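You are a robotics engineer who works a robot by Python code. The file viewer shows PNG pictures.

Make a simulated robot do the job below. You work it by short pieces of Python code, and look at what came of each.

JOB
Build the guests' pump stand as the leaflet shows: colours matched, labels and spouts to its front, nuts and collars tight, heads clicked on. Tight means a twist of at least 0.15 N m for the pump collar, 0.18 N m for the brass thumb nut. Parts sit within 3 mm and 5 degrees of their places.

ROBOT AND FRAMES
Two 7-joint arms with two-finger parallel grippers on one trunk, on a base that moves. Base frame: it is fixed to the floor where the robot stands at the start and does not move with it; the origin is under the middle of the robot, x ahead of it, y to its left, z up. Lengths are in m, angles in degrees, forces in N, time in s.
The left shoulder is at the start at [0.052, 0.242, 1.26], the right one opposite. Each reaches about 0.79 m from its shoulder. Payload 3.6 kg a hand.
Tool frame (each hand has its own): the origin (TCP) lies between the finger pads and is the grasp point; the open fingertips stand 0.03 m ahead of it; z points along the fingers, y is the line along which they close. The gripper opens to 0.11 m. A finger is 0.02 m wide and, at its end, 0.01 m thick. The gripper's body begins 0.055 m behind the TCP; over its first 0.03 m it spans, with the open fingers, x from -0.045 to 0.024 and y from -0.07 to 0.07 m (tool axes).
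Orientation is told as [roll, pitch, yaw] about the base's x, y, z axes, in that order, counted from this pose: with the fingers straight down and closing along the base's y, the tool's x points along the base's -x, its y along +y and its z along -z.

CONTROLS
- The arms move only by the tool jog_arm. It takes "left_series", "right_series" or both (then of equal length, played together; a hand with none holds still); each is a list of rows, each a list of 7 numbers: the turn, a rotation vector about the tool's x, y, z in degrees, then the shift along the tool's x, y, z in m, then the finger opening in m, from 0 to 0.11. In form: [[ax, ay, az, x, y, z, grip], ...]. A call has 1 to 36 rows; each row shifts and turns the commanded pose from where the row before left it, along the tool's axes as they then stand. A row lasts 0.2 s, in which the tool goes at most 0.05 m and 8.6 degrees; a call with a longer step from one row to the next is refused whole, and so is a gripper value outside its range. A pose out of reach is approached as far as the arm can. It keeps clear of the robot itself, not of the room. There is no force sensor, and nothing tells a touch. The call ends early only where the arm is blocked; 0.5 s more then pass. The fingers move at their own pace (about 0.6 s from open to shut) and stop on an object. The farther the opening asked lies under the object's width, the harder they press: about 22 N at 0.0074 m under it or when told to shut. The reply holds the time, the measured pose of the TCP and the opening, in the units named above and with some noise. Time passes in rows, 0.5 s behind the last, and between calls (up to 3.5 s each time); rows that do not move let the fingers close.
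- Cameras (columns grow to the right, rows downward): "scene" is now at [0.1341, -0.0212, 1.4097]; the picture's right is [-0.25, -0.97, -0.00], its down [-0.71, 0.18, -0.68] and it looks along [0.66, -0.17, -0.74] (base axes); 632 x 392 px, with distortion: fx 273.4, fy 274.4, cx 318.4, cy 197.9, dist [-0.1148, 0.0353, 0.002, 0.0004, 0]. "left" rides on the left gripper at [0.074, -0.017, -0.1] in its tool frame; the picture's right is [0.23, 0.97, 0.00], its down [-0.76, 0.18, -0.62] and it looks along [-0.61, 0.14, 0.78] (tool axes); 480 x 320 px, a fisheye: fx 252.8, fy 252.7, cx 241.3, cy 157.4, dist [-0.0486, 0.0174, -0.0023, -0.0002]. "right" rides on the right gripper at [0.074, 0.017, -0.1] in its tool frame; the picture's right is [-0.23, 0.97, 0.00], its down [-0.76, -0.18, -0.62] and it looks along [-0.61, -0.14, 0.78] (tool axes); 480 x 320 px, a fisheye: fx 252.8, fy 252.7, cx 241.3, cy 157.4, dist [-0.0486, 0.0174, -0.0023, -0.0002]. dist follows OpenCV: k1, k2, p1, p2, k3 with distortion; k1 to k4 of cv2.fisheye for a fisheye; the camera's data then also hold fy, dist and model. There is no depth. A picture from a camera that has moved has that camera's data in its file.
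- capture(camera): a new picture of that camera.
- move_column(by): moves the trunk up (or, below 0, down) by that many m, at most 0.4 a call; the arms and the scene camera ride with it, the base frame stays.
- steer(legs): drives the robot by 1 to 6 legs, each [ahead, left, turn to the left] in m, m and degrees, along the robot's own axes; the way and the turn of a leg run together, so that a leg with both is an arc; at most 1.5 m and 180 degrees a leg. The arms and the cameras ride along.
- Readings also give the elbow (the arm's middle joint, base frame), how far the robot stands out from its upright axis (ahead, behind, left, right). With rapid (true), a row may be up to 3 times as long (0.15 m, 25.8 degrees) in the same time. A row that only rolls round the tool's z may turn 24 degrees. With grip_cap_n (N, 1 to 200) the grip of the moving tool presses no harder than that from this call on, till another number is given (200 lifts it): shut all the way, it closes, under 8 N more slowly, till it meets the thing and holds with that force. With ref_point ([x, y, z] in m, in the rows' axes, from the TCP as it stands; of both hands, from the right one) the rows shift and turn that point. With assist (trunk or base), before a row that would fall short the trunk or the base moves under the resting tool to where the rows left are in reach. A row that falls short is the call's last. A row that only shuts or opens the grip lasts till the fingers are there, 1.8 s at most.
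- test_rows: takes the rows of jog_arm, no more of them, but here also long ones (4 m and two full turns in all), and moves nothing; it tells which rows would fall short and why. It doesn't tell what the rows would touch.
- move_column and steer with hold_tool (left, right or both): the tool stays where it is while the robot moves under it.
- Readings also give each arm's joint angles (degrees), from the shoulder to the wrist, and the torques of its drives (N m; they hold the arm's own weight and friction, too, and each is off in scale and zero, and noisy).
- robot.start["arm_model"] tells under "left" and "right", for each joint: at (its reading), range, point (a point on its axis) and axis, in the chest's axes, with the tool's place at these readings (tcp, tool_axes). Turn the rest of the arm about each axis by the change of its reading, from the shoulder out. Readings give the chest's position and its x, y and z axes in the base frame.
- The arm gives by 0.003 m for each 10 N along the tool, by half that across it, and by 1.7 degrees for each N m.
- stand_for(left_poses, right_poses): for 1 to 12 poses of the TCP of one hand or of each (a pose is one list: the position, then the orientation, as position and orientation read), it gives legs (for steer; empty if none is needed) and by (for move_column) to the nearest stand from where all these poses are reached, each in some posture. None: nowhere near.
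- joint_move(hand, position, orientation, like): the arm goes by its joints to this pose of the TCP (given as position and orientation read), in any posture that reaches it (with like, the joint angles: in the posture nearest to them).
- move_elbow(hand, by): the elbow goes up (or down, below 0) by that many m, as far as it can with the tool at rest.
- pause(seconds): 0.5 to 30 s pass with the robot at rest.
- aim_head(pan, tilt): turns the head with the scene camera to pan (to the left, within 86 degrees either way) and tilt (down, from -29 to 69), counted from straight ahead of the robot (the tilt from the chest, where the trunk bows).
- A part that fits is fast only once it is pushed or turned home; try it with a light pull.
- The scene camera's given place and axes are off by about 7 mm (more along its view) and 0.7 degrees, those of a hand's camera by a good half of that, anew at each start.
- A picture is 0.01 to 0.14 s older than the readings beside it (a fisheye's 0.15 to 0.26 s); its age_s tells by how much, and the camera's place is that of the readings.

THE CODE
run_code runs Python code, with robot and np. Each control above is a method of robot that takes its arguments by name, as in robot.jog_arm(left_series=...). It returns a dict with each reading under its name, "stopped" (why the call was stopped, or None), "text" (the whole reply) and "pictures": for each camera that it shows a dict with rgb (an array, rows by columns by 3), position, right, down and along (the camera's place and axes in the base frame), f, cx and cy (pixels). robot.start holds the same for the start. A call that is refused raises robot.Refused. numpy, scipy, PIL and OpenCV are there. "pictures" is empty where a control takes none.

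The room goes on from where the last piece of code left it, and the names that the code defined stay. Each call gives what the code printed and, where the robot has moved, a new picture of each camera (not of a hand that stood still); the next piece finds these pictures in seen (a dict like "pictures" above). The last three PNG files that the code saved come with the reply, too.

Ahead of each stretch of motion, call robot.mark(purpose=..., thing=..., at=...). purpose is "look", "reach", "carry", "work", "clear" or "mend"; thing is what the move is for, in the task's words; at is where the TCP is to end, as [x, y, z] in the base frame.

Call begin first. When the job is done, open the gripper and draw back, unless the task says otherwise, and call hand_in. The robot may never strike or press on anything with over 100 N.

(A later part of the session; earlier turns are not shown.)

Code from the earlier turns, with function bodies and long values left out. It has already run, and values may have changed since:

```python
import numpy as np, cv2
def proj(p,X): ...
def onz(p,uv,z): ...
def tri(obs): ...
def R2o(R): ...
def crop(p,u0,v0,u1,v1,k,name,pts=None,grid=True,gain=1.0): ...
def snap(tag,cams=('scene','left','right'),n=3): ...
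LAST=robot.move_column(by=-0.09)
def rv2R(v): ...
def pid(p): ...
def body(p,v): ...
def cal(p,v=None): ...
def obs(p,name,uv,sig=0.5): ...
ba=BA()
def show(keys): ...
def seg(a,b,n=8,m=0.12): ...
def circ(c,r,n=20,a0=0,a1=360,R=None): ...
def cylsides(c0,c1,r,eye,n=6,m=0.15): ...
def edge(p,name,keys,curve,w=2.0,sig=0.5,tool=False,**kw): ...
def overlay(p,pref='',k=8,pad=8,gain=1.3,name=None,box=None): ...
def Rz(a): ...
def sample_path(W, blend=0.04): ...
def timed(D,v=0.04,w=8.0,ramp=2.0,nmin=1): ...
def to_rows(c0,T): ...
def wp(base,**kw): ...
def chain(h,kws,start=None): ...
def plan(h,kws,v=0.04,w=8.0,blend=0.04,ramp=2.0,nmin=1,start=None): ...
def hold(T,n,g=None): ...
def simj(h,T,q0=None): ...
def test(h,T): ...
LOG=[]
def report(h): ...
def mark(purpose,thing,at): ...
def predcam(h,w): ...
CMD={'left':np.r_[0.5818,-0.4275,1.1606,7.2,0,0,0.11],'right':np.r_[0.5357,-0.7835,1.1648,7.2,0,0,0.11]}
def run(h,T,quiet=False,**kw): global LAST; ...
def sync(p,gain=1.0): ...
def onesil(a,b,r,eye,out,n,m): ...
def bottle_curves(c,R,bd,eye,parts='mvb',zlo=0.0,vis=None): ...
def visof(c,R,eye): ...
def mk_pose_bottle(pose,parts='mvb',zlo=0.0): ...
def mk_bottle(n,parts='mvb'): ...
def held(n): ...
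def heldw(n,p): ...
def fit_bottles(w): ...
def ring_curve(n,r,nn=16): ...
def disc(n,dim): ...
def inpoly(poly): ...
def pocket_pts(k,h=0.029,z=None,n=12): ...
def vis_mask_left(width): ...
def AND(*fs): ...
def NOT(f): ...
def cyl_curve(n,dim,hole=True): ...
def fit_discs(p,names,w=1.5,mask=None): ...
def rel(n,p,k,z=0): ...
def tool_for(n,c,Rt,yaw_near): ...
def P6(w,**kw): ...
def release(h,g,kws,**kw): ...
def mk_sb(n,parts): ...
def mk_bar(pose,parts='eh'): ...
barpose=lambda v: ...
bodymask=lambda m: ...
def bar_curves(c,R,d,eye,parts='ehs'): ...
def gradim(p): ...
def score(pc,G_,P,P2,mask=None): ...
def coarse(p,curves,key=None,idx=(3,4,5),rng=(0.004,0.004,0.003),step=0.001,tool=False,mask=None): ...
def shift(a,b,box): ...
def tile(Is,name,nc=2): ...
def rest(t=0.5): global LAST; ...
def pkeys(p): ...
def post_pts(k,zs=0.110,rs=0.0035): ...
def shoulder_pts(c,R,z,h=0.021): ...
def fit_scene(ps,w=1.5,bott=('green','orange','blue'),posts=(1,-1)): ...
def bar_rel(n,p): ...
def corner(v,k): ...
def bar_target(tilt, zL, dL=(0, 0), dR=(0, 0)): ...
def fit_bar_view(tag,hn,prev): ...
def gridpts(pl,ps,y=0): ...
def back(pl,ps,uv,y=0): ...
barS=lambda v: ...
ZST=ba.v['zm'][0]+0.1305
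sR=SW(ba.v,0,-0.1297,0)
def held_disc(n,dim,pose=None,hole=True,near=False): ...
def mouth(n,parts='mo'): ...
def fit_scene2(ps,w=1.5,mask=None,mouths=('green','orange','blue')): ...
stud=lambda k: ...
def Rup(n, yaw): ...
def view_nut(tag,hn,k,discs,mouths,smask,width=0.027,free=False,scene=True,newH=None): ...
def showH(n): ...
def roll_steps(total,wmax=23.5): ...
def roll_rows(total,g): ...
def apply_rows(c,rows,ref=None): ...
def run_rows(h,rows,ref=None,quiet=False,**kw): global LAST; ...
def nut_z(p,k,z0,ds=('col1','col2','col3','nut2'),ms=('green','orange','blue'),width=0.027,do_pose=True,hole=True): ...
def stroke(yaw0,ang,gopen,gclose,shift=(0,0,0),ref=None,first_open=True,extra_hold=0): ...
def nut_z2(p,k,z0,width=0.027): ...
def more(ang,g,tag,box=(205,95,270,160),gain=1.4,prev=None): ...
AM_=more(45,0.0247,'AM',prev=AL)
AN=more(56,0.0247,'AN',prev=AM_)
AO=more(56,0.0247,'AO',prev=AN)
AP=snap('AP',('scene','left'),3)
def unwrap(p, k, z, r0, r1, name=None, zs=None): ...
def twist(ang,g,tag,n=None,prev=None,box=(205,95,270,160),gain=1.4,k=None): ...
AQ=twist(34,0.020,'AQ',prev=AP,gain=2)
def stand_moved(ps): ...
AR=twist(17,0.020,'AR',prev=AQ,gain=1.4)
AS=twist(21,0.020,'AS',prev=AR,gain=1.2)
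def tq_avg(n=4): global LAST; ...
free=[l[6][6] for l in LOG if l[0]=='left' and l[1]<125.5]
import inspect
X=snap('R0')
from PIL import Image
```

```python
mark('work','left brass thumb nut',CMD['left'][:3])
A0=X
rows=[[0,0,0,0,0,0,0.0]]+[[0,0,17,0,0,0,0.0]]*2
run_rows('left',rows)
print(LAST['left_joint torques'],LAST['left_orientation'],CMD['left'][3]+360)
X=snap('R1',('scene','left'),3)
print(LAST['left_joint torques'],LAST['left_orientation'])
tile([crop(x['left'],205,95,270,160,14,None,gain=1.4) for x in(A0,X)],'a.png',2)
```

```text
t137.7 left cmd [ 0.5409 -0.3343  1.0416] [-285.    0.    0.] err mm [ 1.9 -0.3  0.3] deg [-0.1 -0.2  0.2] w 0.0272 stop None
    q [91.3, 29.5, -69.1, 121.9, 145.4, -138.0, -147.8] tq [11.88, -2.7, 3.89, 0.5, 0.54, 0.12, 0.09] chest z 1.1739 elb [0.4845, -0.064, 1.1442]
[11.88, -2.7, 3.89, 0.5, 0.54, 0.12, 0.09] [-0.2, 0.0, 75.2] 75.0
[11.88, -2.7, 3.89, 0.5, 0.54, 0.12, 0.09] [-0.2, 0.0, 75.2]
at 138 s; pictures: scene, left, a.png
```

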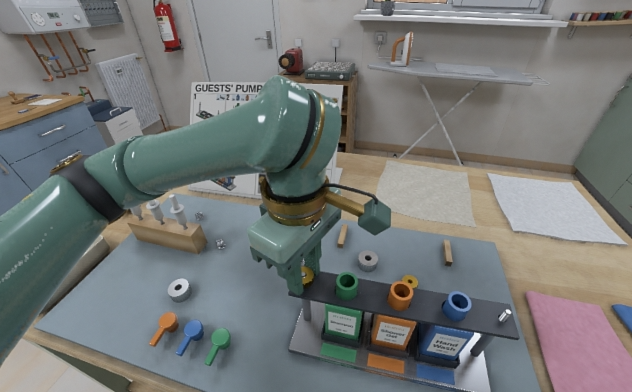

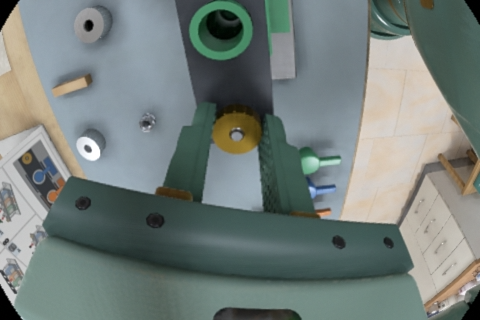

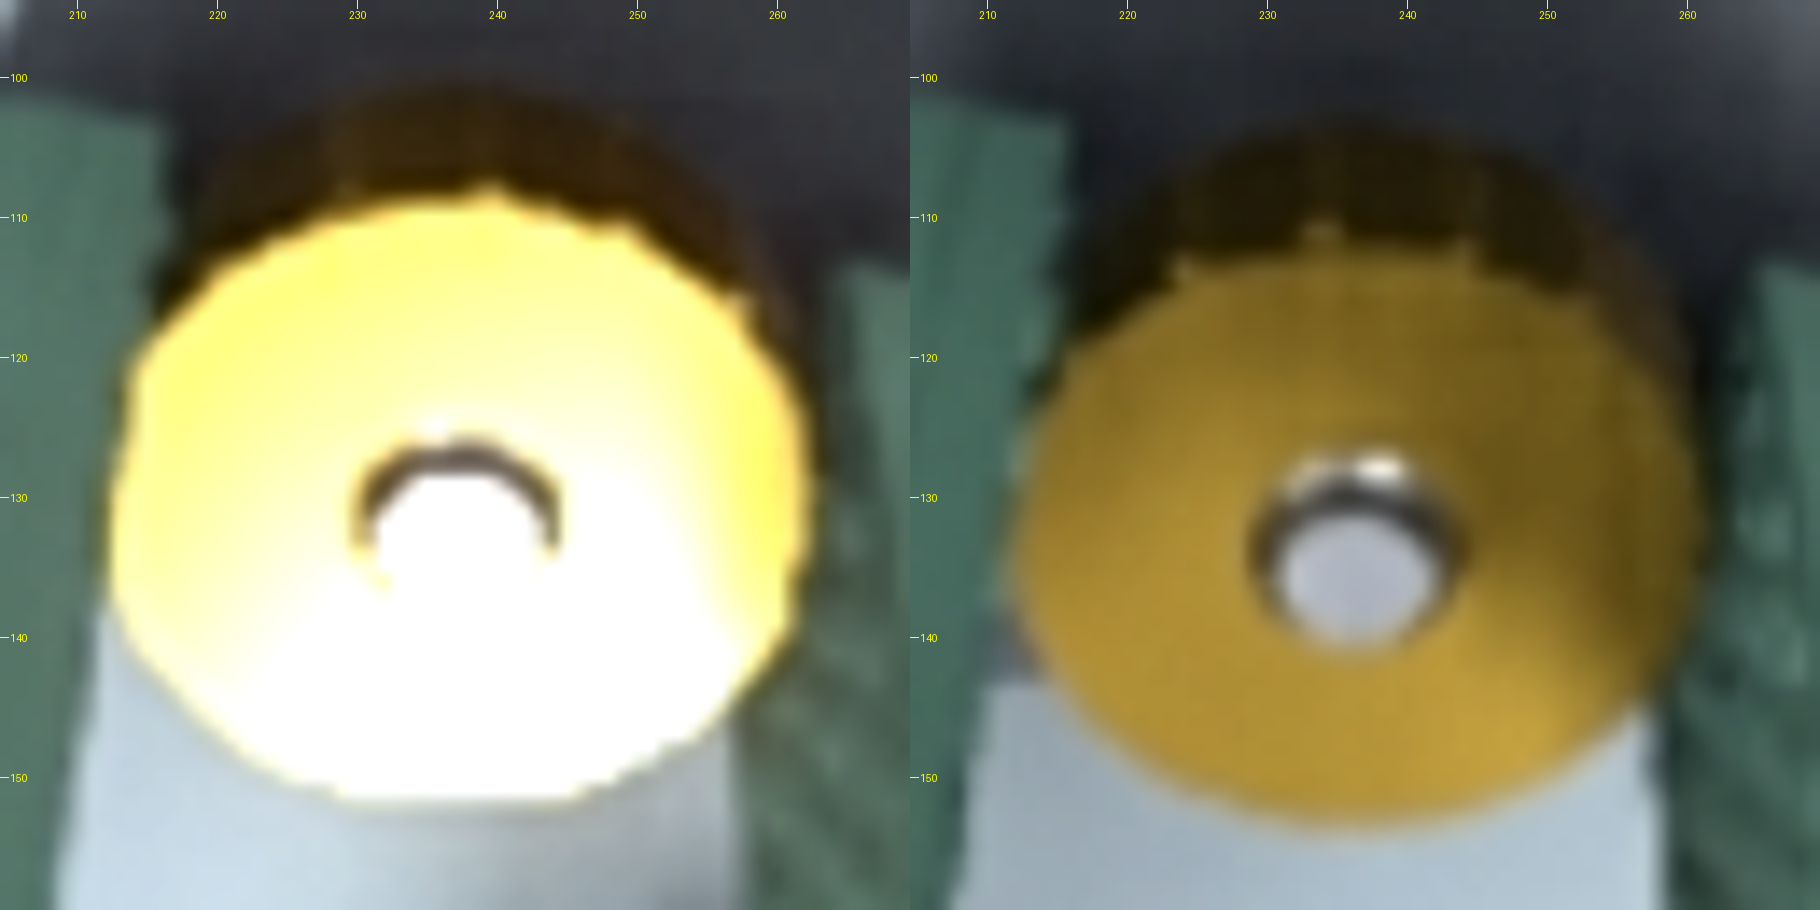

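```python
n2=ba.v['nut2']; print(n2,sR,ZST)
st=wp(CMD['left'],g=0.042)
kws=[dict(z=1.082),dict(p=[n2[0],n2[1],1.082],yaw=-174),dict(z=0.962)]
T=np.vstack([st,plan('left',kws,start=st,v=0.04,w=8.0,blend=0.03)])
print(len(T)); print(T.round(3))
test('left',T)
T2=np.vstack([T[-1:],[n2[0],n2[1],1.09,-174,0,0,0.042],[sR[0],sR[1],1.09,-54,0,0,0.042],[sR[0],sR[1],1.045,66,0,0,0.042]])
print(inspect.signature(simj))
try: print(simj('left',T))
except Exception as e: print(e)
```

```text
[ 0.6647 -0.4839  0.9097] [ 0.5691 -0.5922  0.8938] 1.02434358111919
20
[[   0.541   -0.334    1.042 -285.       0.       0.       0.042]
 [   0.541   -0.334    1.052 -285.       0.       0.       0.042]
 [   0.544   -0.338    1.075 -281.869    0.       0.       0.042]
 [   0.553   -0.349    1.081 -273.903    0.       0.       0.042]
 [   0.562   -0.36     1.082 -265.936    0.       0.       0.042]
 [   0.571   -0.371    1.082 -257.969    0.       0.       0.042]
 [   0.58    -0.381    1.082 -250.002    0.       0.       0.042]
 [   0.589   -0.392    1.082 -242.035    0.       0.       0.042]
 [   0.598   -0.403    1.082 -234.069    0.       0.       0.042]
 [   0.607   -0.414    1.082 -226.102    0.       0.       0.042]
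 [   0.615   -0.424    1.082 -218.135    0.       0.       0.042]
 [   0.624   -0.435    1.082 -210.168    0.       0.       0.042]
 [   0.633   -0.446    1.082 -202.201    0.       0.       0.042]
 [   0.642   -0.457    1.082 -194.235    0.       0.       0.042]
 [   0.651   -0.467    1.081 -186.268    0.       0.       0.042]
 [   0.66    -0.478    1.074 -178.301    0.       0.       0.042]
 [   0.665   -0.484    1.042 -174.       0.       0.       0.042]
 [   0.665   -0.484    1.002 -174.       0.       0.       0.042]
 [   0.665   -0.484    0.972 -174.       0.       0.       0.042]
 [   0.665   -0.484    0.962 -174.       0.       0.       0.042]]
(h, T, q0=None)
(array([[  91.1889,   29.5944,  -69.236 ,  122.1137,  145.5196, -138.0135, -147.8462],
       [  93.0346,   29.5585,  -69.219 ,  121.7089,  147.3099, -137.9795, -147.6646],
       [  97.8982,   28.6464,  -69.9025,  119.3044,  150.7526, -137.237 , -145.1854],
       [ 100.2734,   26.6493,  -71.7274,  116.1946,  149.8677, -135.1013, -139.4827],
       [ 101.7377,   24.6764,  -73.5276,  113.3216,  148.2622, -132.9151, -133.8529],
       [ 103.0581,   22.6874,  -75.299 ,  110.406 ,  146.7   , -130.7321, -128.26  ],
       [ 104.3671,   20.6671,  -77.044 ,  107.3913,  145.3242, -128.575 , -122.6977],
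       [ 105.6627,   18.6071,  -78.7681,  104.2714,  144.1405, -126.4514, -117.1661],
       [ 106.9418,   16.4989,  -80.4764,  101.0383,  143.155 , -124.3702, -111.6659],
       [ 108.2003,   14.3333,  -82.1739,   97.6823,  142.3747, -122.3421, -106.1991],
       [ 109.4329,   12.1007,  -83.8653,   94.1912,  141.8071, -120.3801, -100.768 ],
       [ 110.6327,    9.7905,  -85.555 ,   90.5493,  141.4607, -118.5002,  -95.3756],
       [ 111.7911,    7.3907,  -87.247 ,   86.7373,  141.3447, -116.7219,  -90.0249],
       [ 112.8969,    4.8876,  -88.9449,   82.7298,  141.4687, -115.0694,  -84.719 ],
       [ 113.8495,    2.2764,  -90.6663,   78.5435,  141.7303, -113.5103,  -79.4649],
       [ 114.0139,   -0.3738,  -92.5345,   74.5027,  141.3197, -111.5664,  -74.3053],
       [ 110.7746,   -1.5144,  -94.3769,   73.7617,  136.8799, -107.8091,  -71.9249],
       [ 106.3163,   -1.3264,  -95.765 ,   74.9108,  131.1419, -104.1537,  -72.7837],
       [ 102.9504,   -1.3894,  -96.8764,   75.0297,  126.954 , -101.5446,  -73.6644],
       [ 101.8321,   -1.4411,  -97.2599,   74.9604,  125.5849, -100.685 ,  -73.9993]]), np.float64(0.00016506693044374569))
at 138 s; pictures: scene
```

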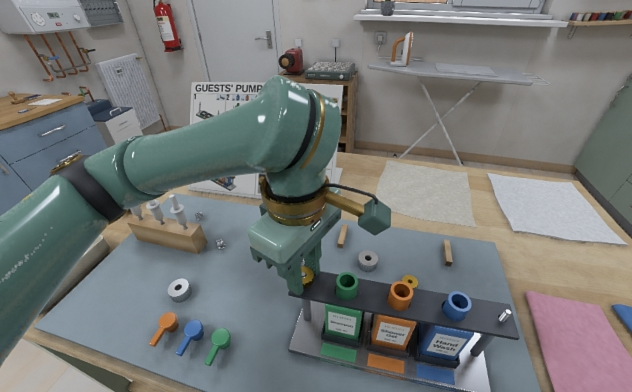

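```python
r=test('left',T); print(r if not isinstance(r,dict) else r['text'])
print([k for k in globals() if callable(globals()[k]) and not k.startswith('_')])
T2=np.vstack([T[[1,2,8,15,19]],[n2[0],n2[1],0.9265,-174,0,0,0.042],[n2[0],n2[1],1.09,-174,0,0,0.042],[sR[0],sR[1],1.09,-54,0,0,0.042],[sR[0],sR[1],1.045,66,0,0,0.042],[sR[0],sR[1],1.045,-54,0,0,0.042],[sR[0],sR[1],1.045,-174,0,0,0.042],[sR[0],sR[1],1.045,-279,0,0,0.042]])
r=robot.test_rows(left_series=to_rows(CMD['left'],T2)); print(r['text'] if isinstance(r,dict) else r)
print(robot.start['arm_model']['left'])
```

```text
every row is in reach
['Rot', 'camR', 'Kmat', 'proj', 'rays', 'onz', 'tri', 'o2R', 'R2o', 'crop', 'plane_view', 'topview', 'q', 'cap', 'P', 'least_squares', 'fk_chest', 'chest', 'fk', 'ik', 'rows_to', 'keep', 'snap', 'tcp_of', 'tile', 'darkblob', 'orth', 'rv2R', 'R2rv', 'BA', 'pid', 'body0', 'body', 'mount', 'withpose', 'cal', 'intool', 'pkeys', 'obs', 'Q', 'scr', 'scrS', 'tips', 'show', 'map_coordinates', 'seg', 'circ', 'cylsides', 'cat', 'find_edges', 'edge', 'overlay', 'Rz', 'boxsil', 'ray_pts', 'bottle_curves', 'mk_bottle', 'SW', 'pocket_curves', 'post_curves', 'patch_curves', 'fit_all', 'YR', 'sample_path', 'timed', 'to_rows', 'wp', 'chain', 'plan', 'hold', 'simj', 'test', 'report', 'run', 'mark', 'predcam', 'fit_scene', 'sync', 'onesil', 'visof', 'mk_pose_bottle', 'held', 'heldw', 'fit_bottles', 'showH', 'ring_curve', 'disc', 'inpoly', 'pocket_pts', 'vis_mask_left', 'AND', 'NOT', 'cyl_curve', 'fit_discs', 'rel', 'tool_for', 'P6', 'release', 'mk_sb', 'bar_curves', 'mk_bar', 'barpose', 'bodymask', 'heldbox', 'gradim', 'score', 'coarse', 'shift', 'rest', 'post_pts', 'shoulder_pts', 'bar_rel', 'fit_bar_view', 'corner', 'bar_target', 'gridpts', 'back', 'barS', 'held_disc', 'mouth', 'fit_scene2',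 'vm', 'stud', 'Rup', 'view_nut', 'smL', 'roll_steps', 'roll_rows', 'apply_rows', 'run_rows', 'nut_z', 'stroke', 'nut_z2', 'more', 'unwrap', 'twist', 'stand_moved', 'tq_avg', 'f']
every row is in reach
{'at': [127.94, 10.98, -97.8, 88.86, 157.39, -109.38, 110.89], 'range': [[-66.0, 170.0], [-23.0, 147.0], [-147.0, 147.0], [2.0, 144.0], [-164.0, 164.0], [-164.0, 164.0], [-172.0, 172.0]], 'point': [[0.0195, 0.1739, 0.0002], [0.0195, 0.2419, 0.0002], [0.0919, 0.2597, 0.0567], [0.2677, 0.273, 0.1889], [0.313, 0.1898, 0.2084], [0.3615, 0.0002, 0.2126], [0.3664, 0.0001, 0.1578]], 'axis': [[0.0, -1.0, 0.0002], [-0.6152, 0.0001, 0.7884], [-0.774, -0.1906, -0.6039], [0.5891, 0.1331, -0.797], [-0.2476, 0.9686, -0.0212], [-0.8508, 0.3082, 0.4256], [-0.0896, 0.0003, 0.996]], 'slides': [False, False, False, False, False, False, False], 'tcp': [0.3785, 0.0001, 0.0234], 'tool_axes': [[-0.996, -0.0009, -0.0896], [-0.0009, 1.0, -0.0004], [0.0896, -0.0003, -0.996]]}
at 138 s; pictures: scene
```

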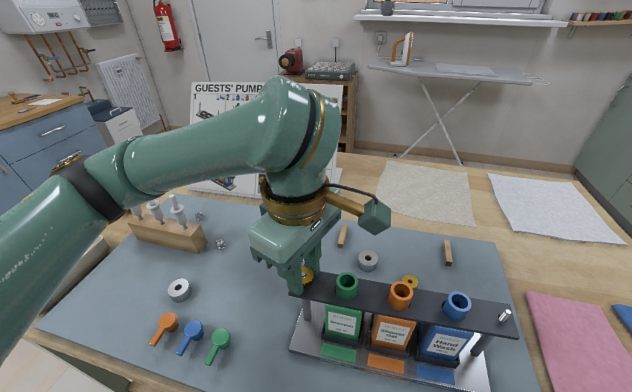

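```python
AM=robot.start['arm_model']['left']
def arm_pts(q,rd=None):
    rd=rd or LAST; R=np.eye(3); t=np.zeros(3); out=[]
    for i in range(7):
        p=np.array(AM['point'][i]); a=np.array(AM['axis'][i]); out.append(R@p+t)
        Ri=rv2R(a/np.linalg.norm(a)*np.radians(q[i]-AM['at'][i])); t=t+R@(p-Ri@p); R=R@Ri
    out.append(R@np.array(AM['tcp'])+t)
    C=np.array(rd['chest axes']).T
    return np.array(out)@C.T+np.array(rd['chest position'])
print(arm_pts(LAST['left_joint angles']).round(3),LAST['left_elbow'])
Tt=np.vstack([T,wp(T[-1],z=0.9265)])
qs,_=simj('left',Tt)
for i in(10,15,19,20): print(arm_pts(qs[i])[[3,4,5,7]].round(3).tolist())
```

```text
[[ 0.23  -0.296  1.171]
 [ 0.221 -0.229  1.171]
 [ 0.296 -0.173  1.16 ]
 [ 0.487 -0.065  1.142]
 [ 0.524 -0.149  1.172]
 [ 0.542 -0.334  1.233]
 [ 0.542 -0.334  1.178]
 [ 0.542 -0.335  1.043]] [0.4845, -0.064, 1.1442]
Traceback (most recent call last):
  File "code93", line 12, in <module>
    qs,_=simj('left',Tt)
         ~~~~^^^^^^^^^^^
KeyError: 'left'
at 138 s; pictures: none, as the robot has not moved
```

```python
AM=robot.start['arm_model']; AML=AM['left']
def arm_pts(q,rd=None):
    rd=rd or LAST; R=np.eye(3); t=np.zeros(3); out=[]
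    for i in range(7):
        p=np.array(AML['point'][i]); a=np.array(AML['axis'][i]); out.append(R@p+t)
        Ri=rv2R(a/np.linalg.norm(a)*np.radians(q[i]-AML['at'][i])); t=t+R@(p-Ri@p); R=R@Ri
    out.append(R@np.array(AML['tcp'])+t)
    C=np.array(rd['chest axes']).T
    return np.array(out)@C.T+np.array(rd['chest position'])
qs,_=simj('left',Tt)
for i in(10,15,19,20): print(arm_pts(qs[i])[[3,4,5,7]].round(3).tolist())
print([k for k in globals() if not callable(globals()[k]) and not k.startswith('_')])
print(list(k for k in ba.v if not k.startswith(('n/','Z/'))))
```

```text
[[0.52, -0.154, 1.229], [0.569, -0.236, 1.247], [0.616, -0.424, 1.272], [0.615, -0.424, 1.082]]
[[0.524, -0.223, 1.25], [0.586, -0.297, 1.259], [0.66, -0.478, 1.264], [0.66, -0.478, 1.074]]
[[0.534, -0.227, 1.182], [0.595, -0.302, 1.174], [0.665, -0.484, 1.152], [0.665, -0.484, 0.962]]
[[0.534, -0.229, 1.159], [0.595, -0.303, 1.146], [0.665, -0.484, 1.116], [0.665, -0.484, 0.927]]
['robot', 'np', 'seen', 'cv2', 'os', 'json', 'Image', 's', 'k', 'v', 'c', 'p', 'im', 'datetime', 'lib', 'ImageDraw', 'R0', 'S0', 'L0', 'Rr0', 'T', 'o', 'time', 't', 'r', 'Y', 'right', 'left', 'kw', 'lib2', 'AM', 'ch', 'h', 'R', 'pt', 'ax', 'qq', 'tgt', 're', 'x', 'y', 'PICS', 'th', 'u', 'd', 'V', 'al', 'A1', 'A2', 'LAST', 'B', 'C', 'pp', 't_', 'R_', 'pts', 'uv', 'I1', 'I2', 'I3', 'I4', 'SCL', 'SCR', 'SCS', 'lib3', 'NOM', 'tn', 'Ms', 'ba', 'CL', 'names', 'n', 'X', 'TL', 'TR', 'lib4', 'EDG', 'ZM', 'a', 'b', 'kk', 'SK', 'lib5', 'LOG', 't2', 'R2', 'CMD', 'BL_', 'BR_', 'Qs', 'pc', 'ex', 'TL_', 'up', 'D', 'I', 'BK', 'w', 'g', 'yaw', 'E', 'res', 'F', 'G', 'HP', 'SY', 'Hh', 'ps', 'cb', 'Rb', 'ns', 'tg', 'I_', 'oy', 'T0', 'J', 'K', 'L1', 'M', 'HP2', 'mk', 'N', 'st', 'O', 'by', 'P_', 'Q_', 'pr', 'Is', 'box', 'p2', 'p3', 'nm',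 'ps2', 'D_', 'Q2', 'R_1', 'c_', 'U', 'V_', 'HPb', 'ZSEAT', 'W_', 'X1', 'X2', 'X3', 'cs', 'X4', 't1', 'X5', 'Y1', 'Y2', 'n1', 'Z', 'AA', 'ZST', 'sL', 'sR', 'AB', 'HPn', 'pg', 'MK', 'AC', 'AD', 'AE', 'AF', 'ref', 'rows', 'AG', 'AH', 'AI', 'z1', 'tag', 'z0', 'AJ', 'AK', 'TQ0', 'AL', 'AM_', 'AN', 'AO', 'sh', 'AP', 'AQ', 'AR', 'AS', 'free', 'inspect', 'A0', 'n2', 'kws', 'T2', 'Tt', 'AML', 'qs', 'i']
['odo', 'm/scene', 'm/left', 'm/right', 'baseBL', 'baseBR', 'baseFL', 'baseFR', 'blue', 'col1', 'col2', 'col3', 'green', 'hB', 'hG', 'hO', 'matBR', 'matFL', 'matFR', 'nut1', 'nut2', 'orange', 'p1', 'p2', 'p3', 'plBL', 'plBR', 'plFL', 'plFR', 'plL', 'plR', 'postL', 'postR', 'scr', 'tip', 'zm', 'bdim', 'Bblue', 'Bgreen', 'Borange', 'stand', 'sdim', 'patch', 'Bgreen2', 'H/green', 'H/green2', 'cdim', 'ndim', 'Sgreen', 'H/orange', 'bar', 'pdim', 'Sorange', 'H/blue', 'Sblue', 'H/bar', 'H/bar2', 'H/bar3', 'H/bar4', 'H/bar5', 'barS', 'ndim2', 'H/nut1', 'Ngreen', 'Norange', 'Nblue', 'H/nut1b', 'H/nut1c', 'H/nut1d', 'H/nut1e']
at 138 s; pictures: none, as the robot has not moved
```

```python
mark('clear','left brass thumb nut',T[2,:3]); 
mark('reach','second brass thumb nut',[n2[0],n2[1],0.9265])
run('left',T); rest()
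BA_=snap('BA',('scene','left'),3)
Image.fromarray(BA_['left']['rgb']).resize((1440,960),Image.LANCZOS).save('l.png')
p=BA_['left']; print(proj(cal(p),ba.v['nut2']))
```

```text
t142.4 left cmd [ 0.6647 -0.4839  0.962 ] [-174.    0.    0.] err mm [-1.2  2.4 -0.9] deg [-0.2 -0.1 -0.1] w 0.0421 stop None
    q [101.0, -1.0, -95.8, 75.4, 124.8, -101.8, -73.4] tq [15.47, -2.49, 4.81, -0.38, 0.02, 0.07, 0.21] chest z 1.1736 elb [0.5329, -0.2232, 1.1751]
t142.9 left cmd [ 0.6647 -0.4839  0.962 ] [-174.    0.    0.] err mm [-0.7  2.3 -0.5] deg [-0.2 -0.1 -0.1] w 0.0421 stop None
    q [101.0, -1.1, -95.8, 75.3, 124.9, -101.9, -73.4] tq [16.12, -3.28, 5.02, -0.53, 0.03, 0.01, 0.26] chest z 1.1736 elb [0.5329, -0.2232, 1.1751]
[[239.9974 105.6747]]
at 143 s; pictures: scene, left, l.png
```

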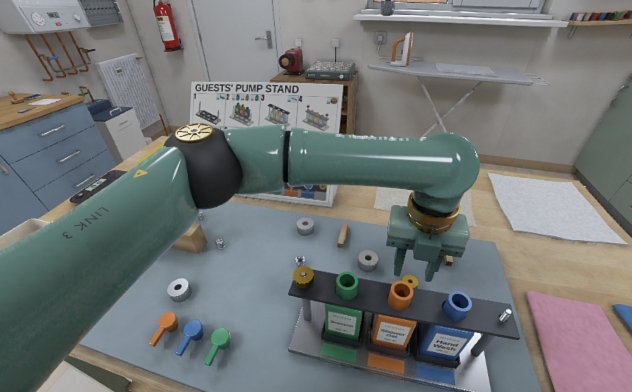

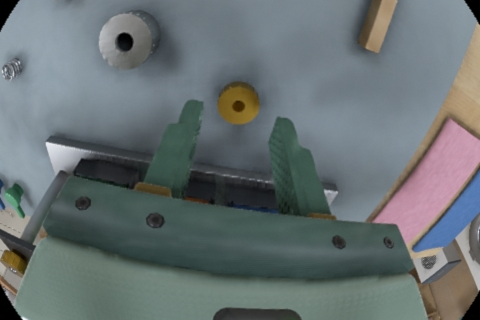

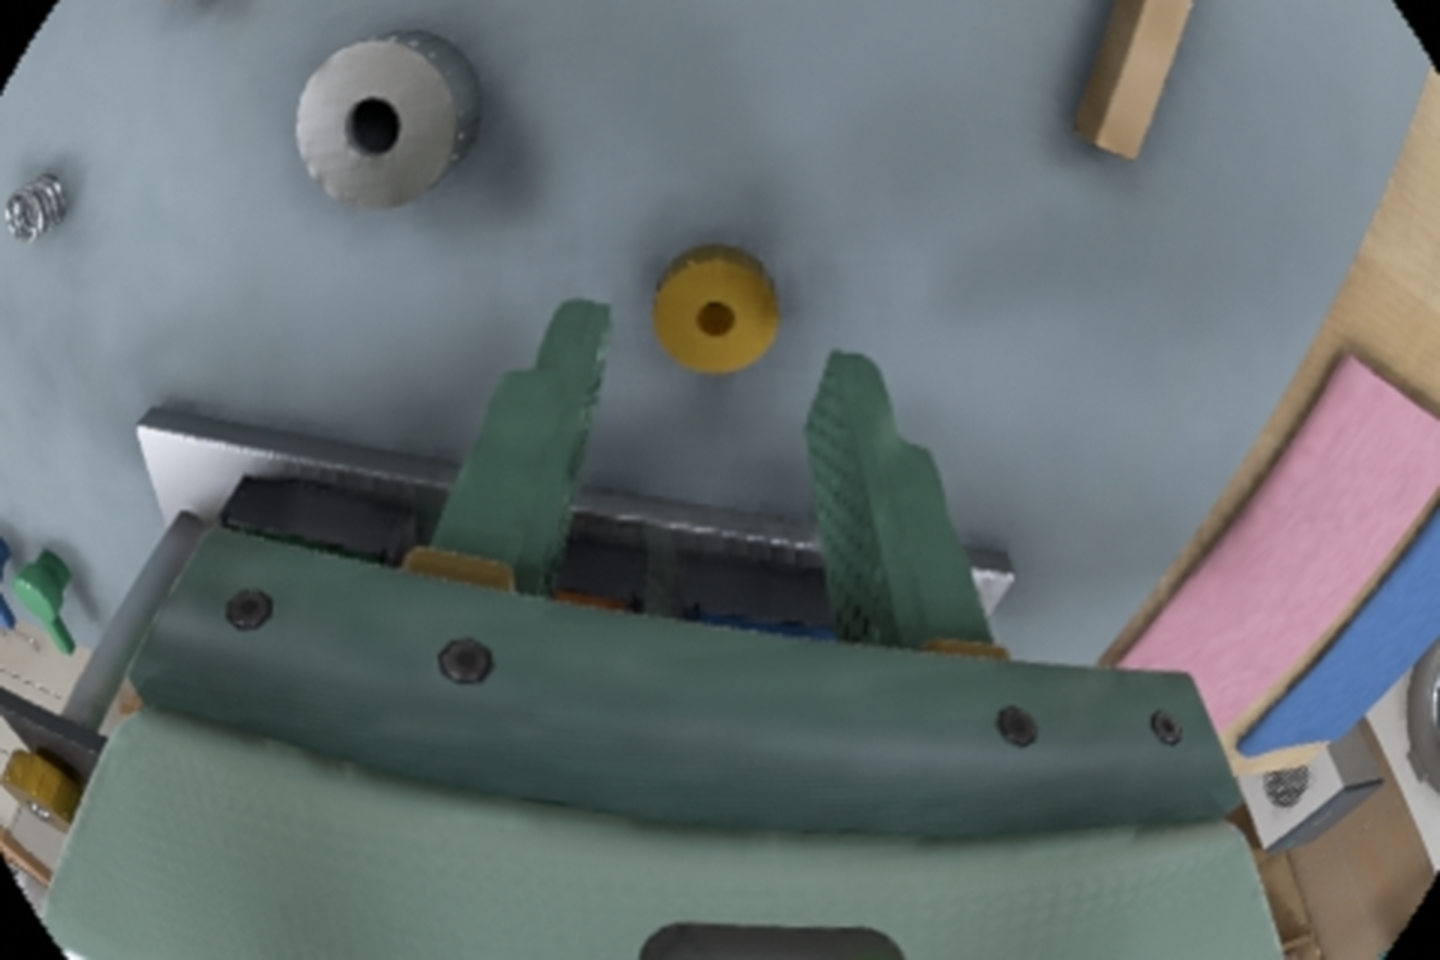

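```python
p=BA_['left']; ps=BA_['scene']; pkeys(p)
coarse(p,[cyl_curve('nut2','ndim'),cyl_curve('col2','cdim')],rng=(0.003,0.003,0.002))
for w in(1.6,1.1):
    fit_discs(p,['nut2','col2'],w); ba.solve(3,free=['n/'+pid(p),'nut2','col2'])
show(['n/'+pid(p),'nut2','col2'])
t,R=body(p,ba.v); print('tcp',t,'nut in tool',(R.T@(ba.v['nut2']-t)*1000).round(1))
tile([overlay(p,'',7,box=(90,0,280,135),gain=1.4),crop(ps,280,245,380,310,9,None,gain=1.5),crop(p,0,45,40,90,18,None,gain=1.3),crop(p,0,230,45,290,14,None,gain=1.6)],'a.png')
```

```text
coarse n/BA:left [ 0. -1. -1.]
n/BA:left [-0.0482  0.0036 -0.0932] [ 0.5725 -1.0883  0.0891] +- [0.09 0.1  0.08] [0.2 0.1 0.2]
nut2 [ 0.6647 -0.4839  0.9097] [0.  0.  0.1]
col2 [ 0.6905 -0.4004  0.9137] [0.  0.  0.1]
tcp [ 0.6643 -0.4832  0.9616] nut in tool [ 0.3  0.5 51.9]
at 143 s; pictures: a.png
```

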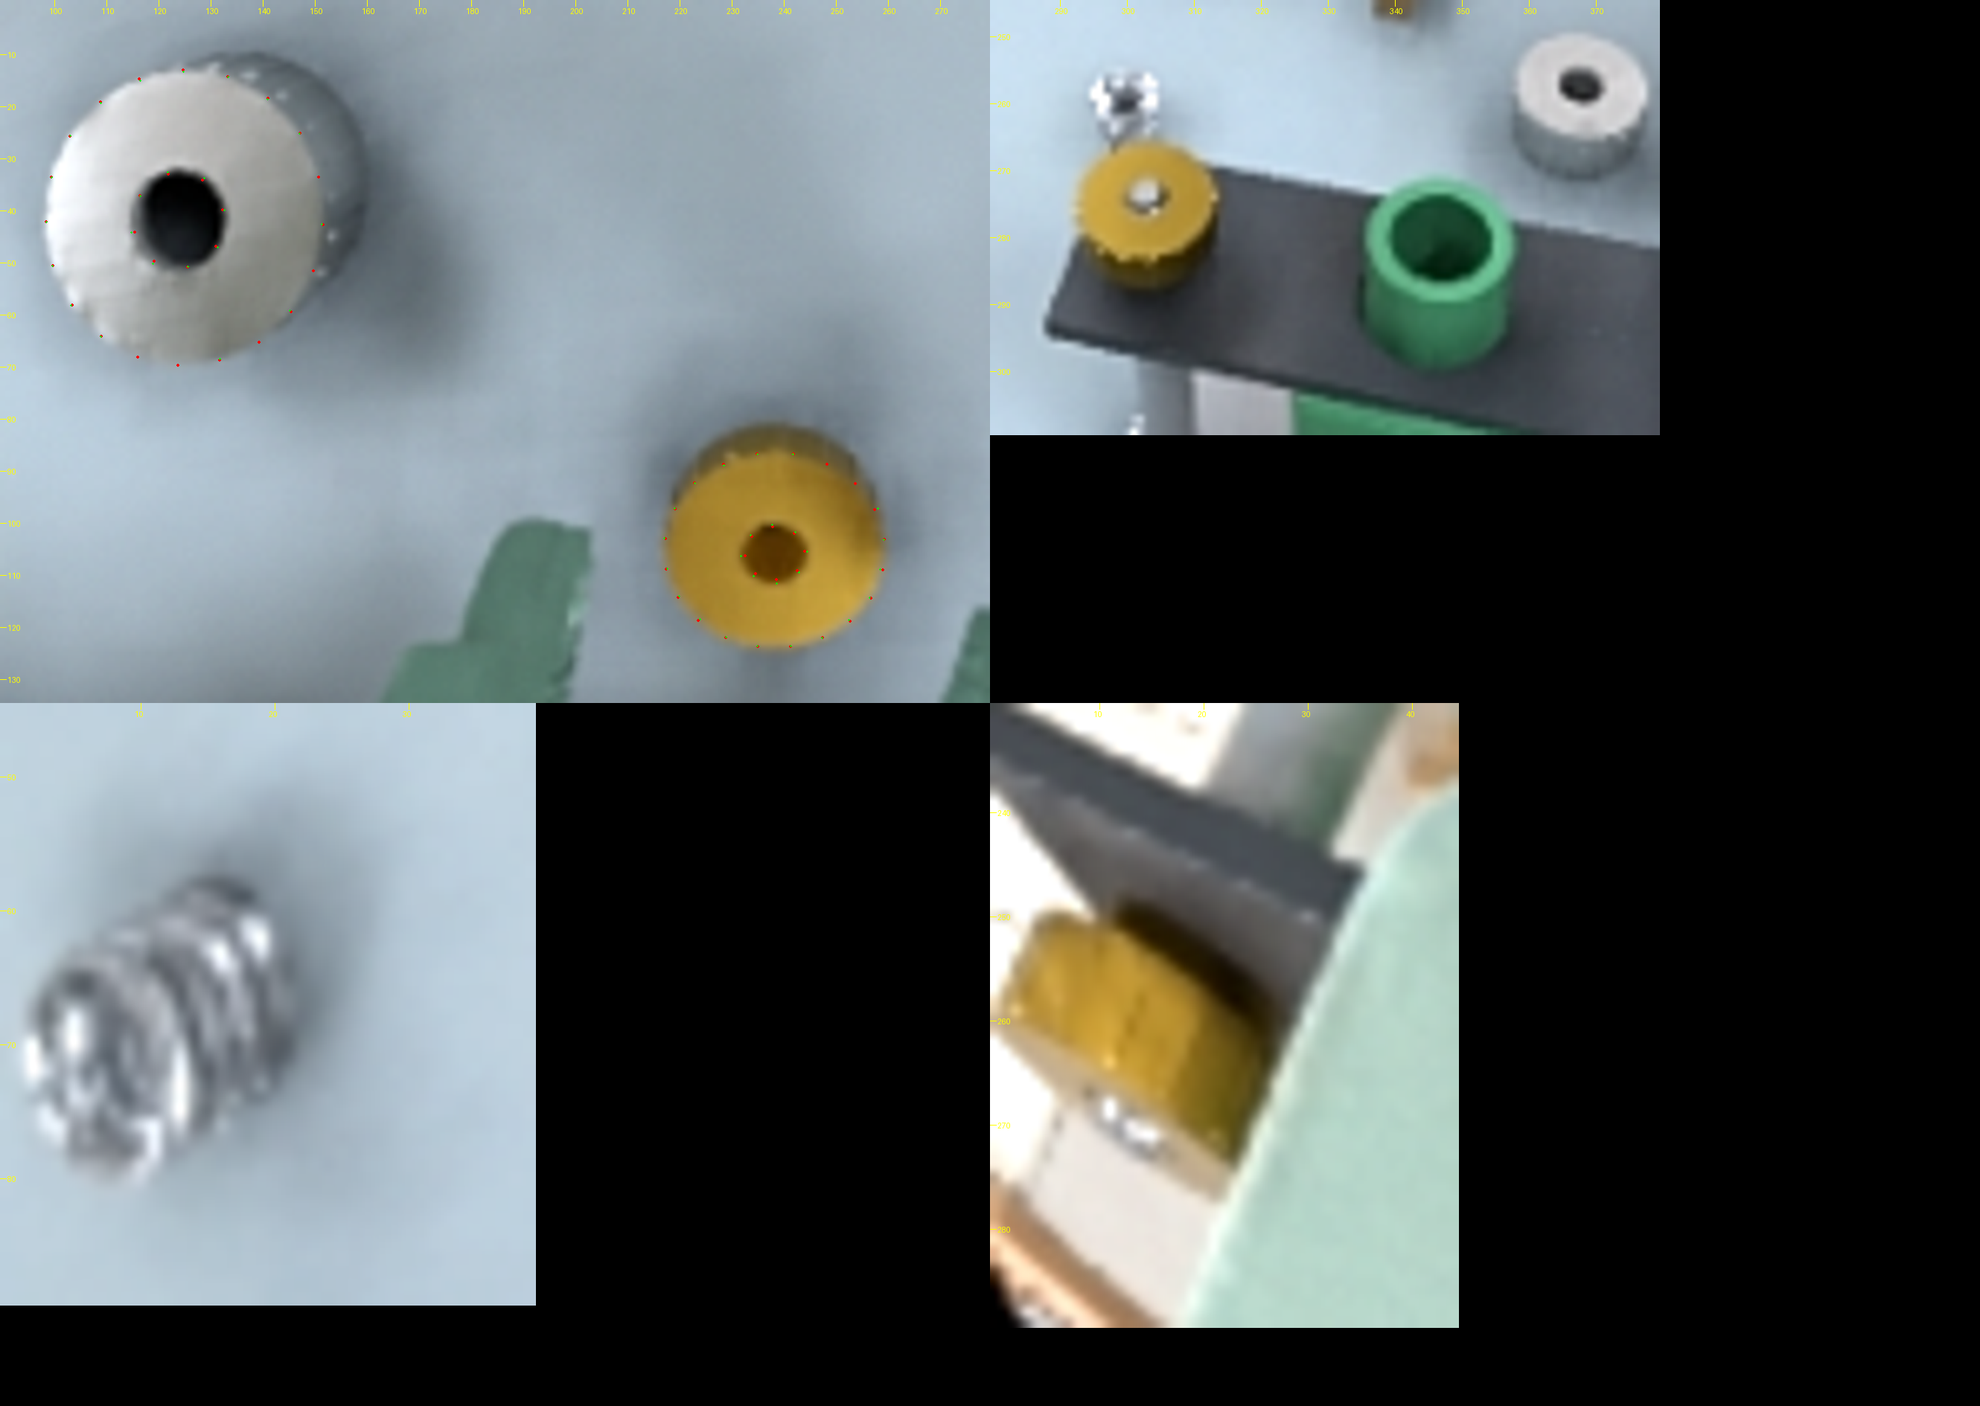

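```python
sync(p)
n2=ba.v['nut2']
T=plan('left',[dict(p=[n2[0],n2[1],0.9265],yaw=-174,pitch=0,roll=0,g=0.040)],v=0.015)
T=np.vstack([T,wp(T[-1],g=0.019)])
print(len(T)); run('left',T)
BB=snap('BB',('left',),2)
Image.fromarray(BB['left']['rgb']).resize((1440,960),Image.LANCZOS).save('l.png')
```

```text
sync mm [-0.4  0.7 -0.4] deg(y,p,r) [-0.16  0.08  0.29]
6
t144.9 left cmd [ 0.6647 -0.4839  0.9265] [-174.    0.    0.] err mm [ 0.1 -1.5  1. ] deg [ 0.3  0.2 -0.1] w 0.0266 stop None
    q [96.9, -2.4, -97.0, 72.9, 120.7, -99.9, -75.0] tq [15.89, -3.39, 4.72, -0.25, 0.05, 0.04, 0.24] chest z 1.1736 elb [0.5334, -0.231, 1.152]
at 145 s; pictures: scene, left, l.png
```

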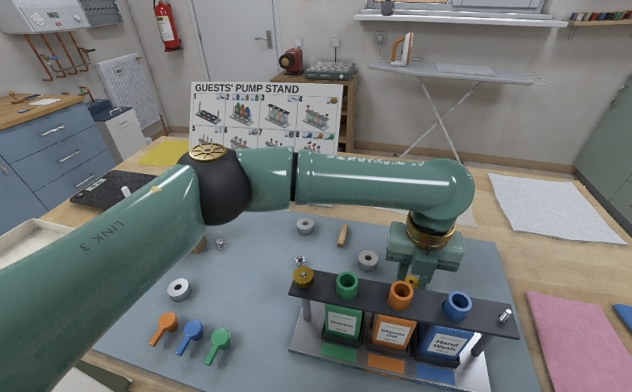

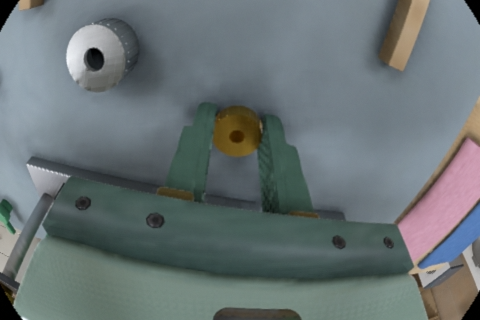

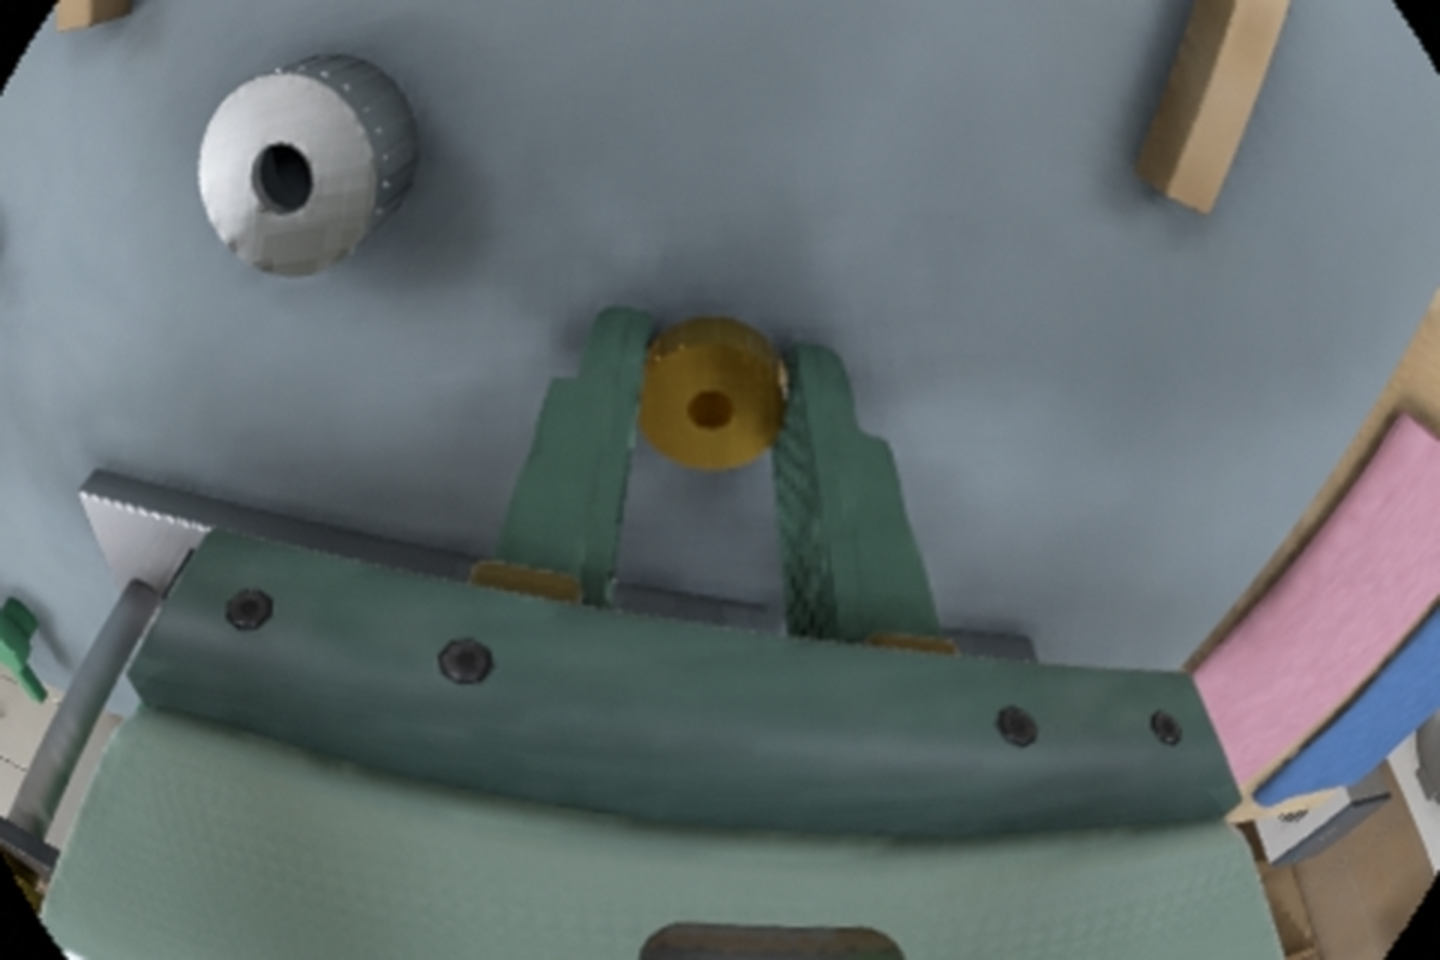

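```python
kws=[dict(z=1.0),dict(z=1.075,yaw=-145),dict(p=[sR[0],sR[1],1.078],yaw=46),dict(z=1.065,yaw=66)]
T=plan('left',kws,v=0.04,w=8.3,blend=0.02)
print(len(T),test('left',T)); qs,_=simj('left',T); print(qs[-1]); print(T[:12].round(3))
mark('carry','second brass thumb nut',[sR[0],sR[1],1.045])
run('left',T); rest()
BC=snap('BC',('scene','left','right'),2)
tile([Image.fromarray(BC['left']['rgb']).resize((960,640),Image.LANCZOS),Image.fromarray(BC['right']['rgb']).resize((960,640),Image.LANCZOS),crop(BC['scene'],440,240,560,340,7,None,gain=1.3)],'a.png')
```

```text
33 every row is in reach
[ 137.5131  -21.     -113.6054   75.0956  161.2487  -82.2087  161.4559]
[[   0.665   -0.484    0.936 -174.       0.       0.       0.019]
 [   0.665   -0.484    0.966 -174.       0.       0.       0.019]
 [   0.665   -0.484    1.005 -170.984    0.       0.       0.019]
 [   0.665   -0.484    1.029 -162.812    0.       0.       0.019]
 [   0.665   -0.484    1.05  -154.64     0.       0.       0.019]
 [   0.664   -0.485    1.065 -146.468    0.       0.       0.019]
 [   0.661   -0.489    1.071 -138.296    0.       0.       0.019]
 [   0.657   -0.493    1.074 -130.124    0.       0.       0.019]
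 [   0.653   -0.497    1.075 -121.953    0.       0.       0.019]
 [   0.649   -0.502    1.075 -113.781    0.       0.       0.019]
 [   0.645   -0.506    1.076 -105.609    0.       0.       0.019]
 [   0.641   -0.511    1.076  -97.437    0.       0.       0.019]]
t152.1 left cmd [ 0.5691 -0.5922  1.065 ] [66.  0.  0.] err mm [ 1.  -2.5  0.5] deg [0.4 0.1 0. ] w 0.0265 stop None
    q [132.1, -19.3, -108.0, 74.5, 155.1, -88.2, 167.7] tq [11.94, 3.63, 3.32, -4.67, 0.11, -0.02, 0.22] chest z 1.1723 elb [0.4783, -0.3267, 1.3193]
t152.6 left cmd [ 0.5691 -0.5922  1.065 ] [66.  0.  0.] err mm [ 0.2 -1.7 -0.2] deg [0.4 0.1 0. ] w 0.0265 stop None
    q [132.1, -19.4, -108.0, 74.4, 155.2, -88.2, 167.7] tq [11.88, 3.05, 3.22, -4.38, 0.06, 0.02, 0.28] chest z 1.1723 elb [0.4774, -0.3252, 1.3175]
at 153 s; pictures: scene, left, a.png
```

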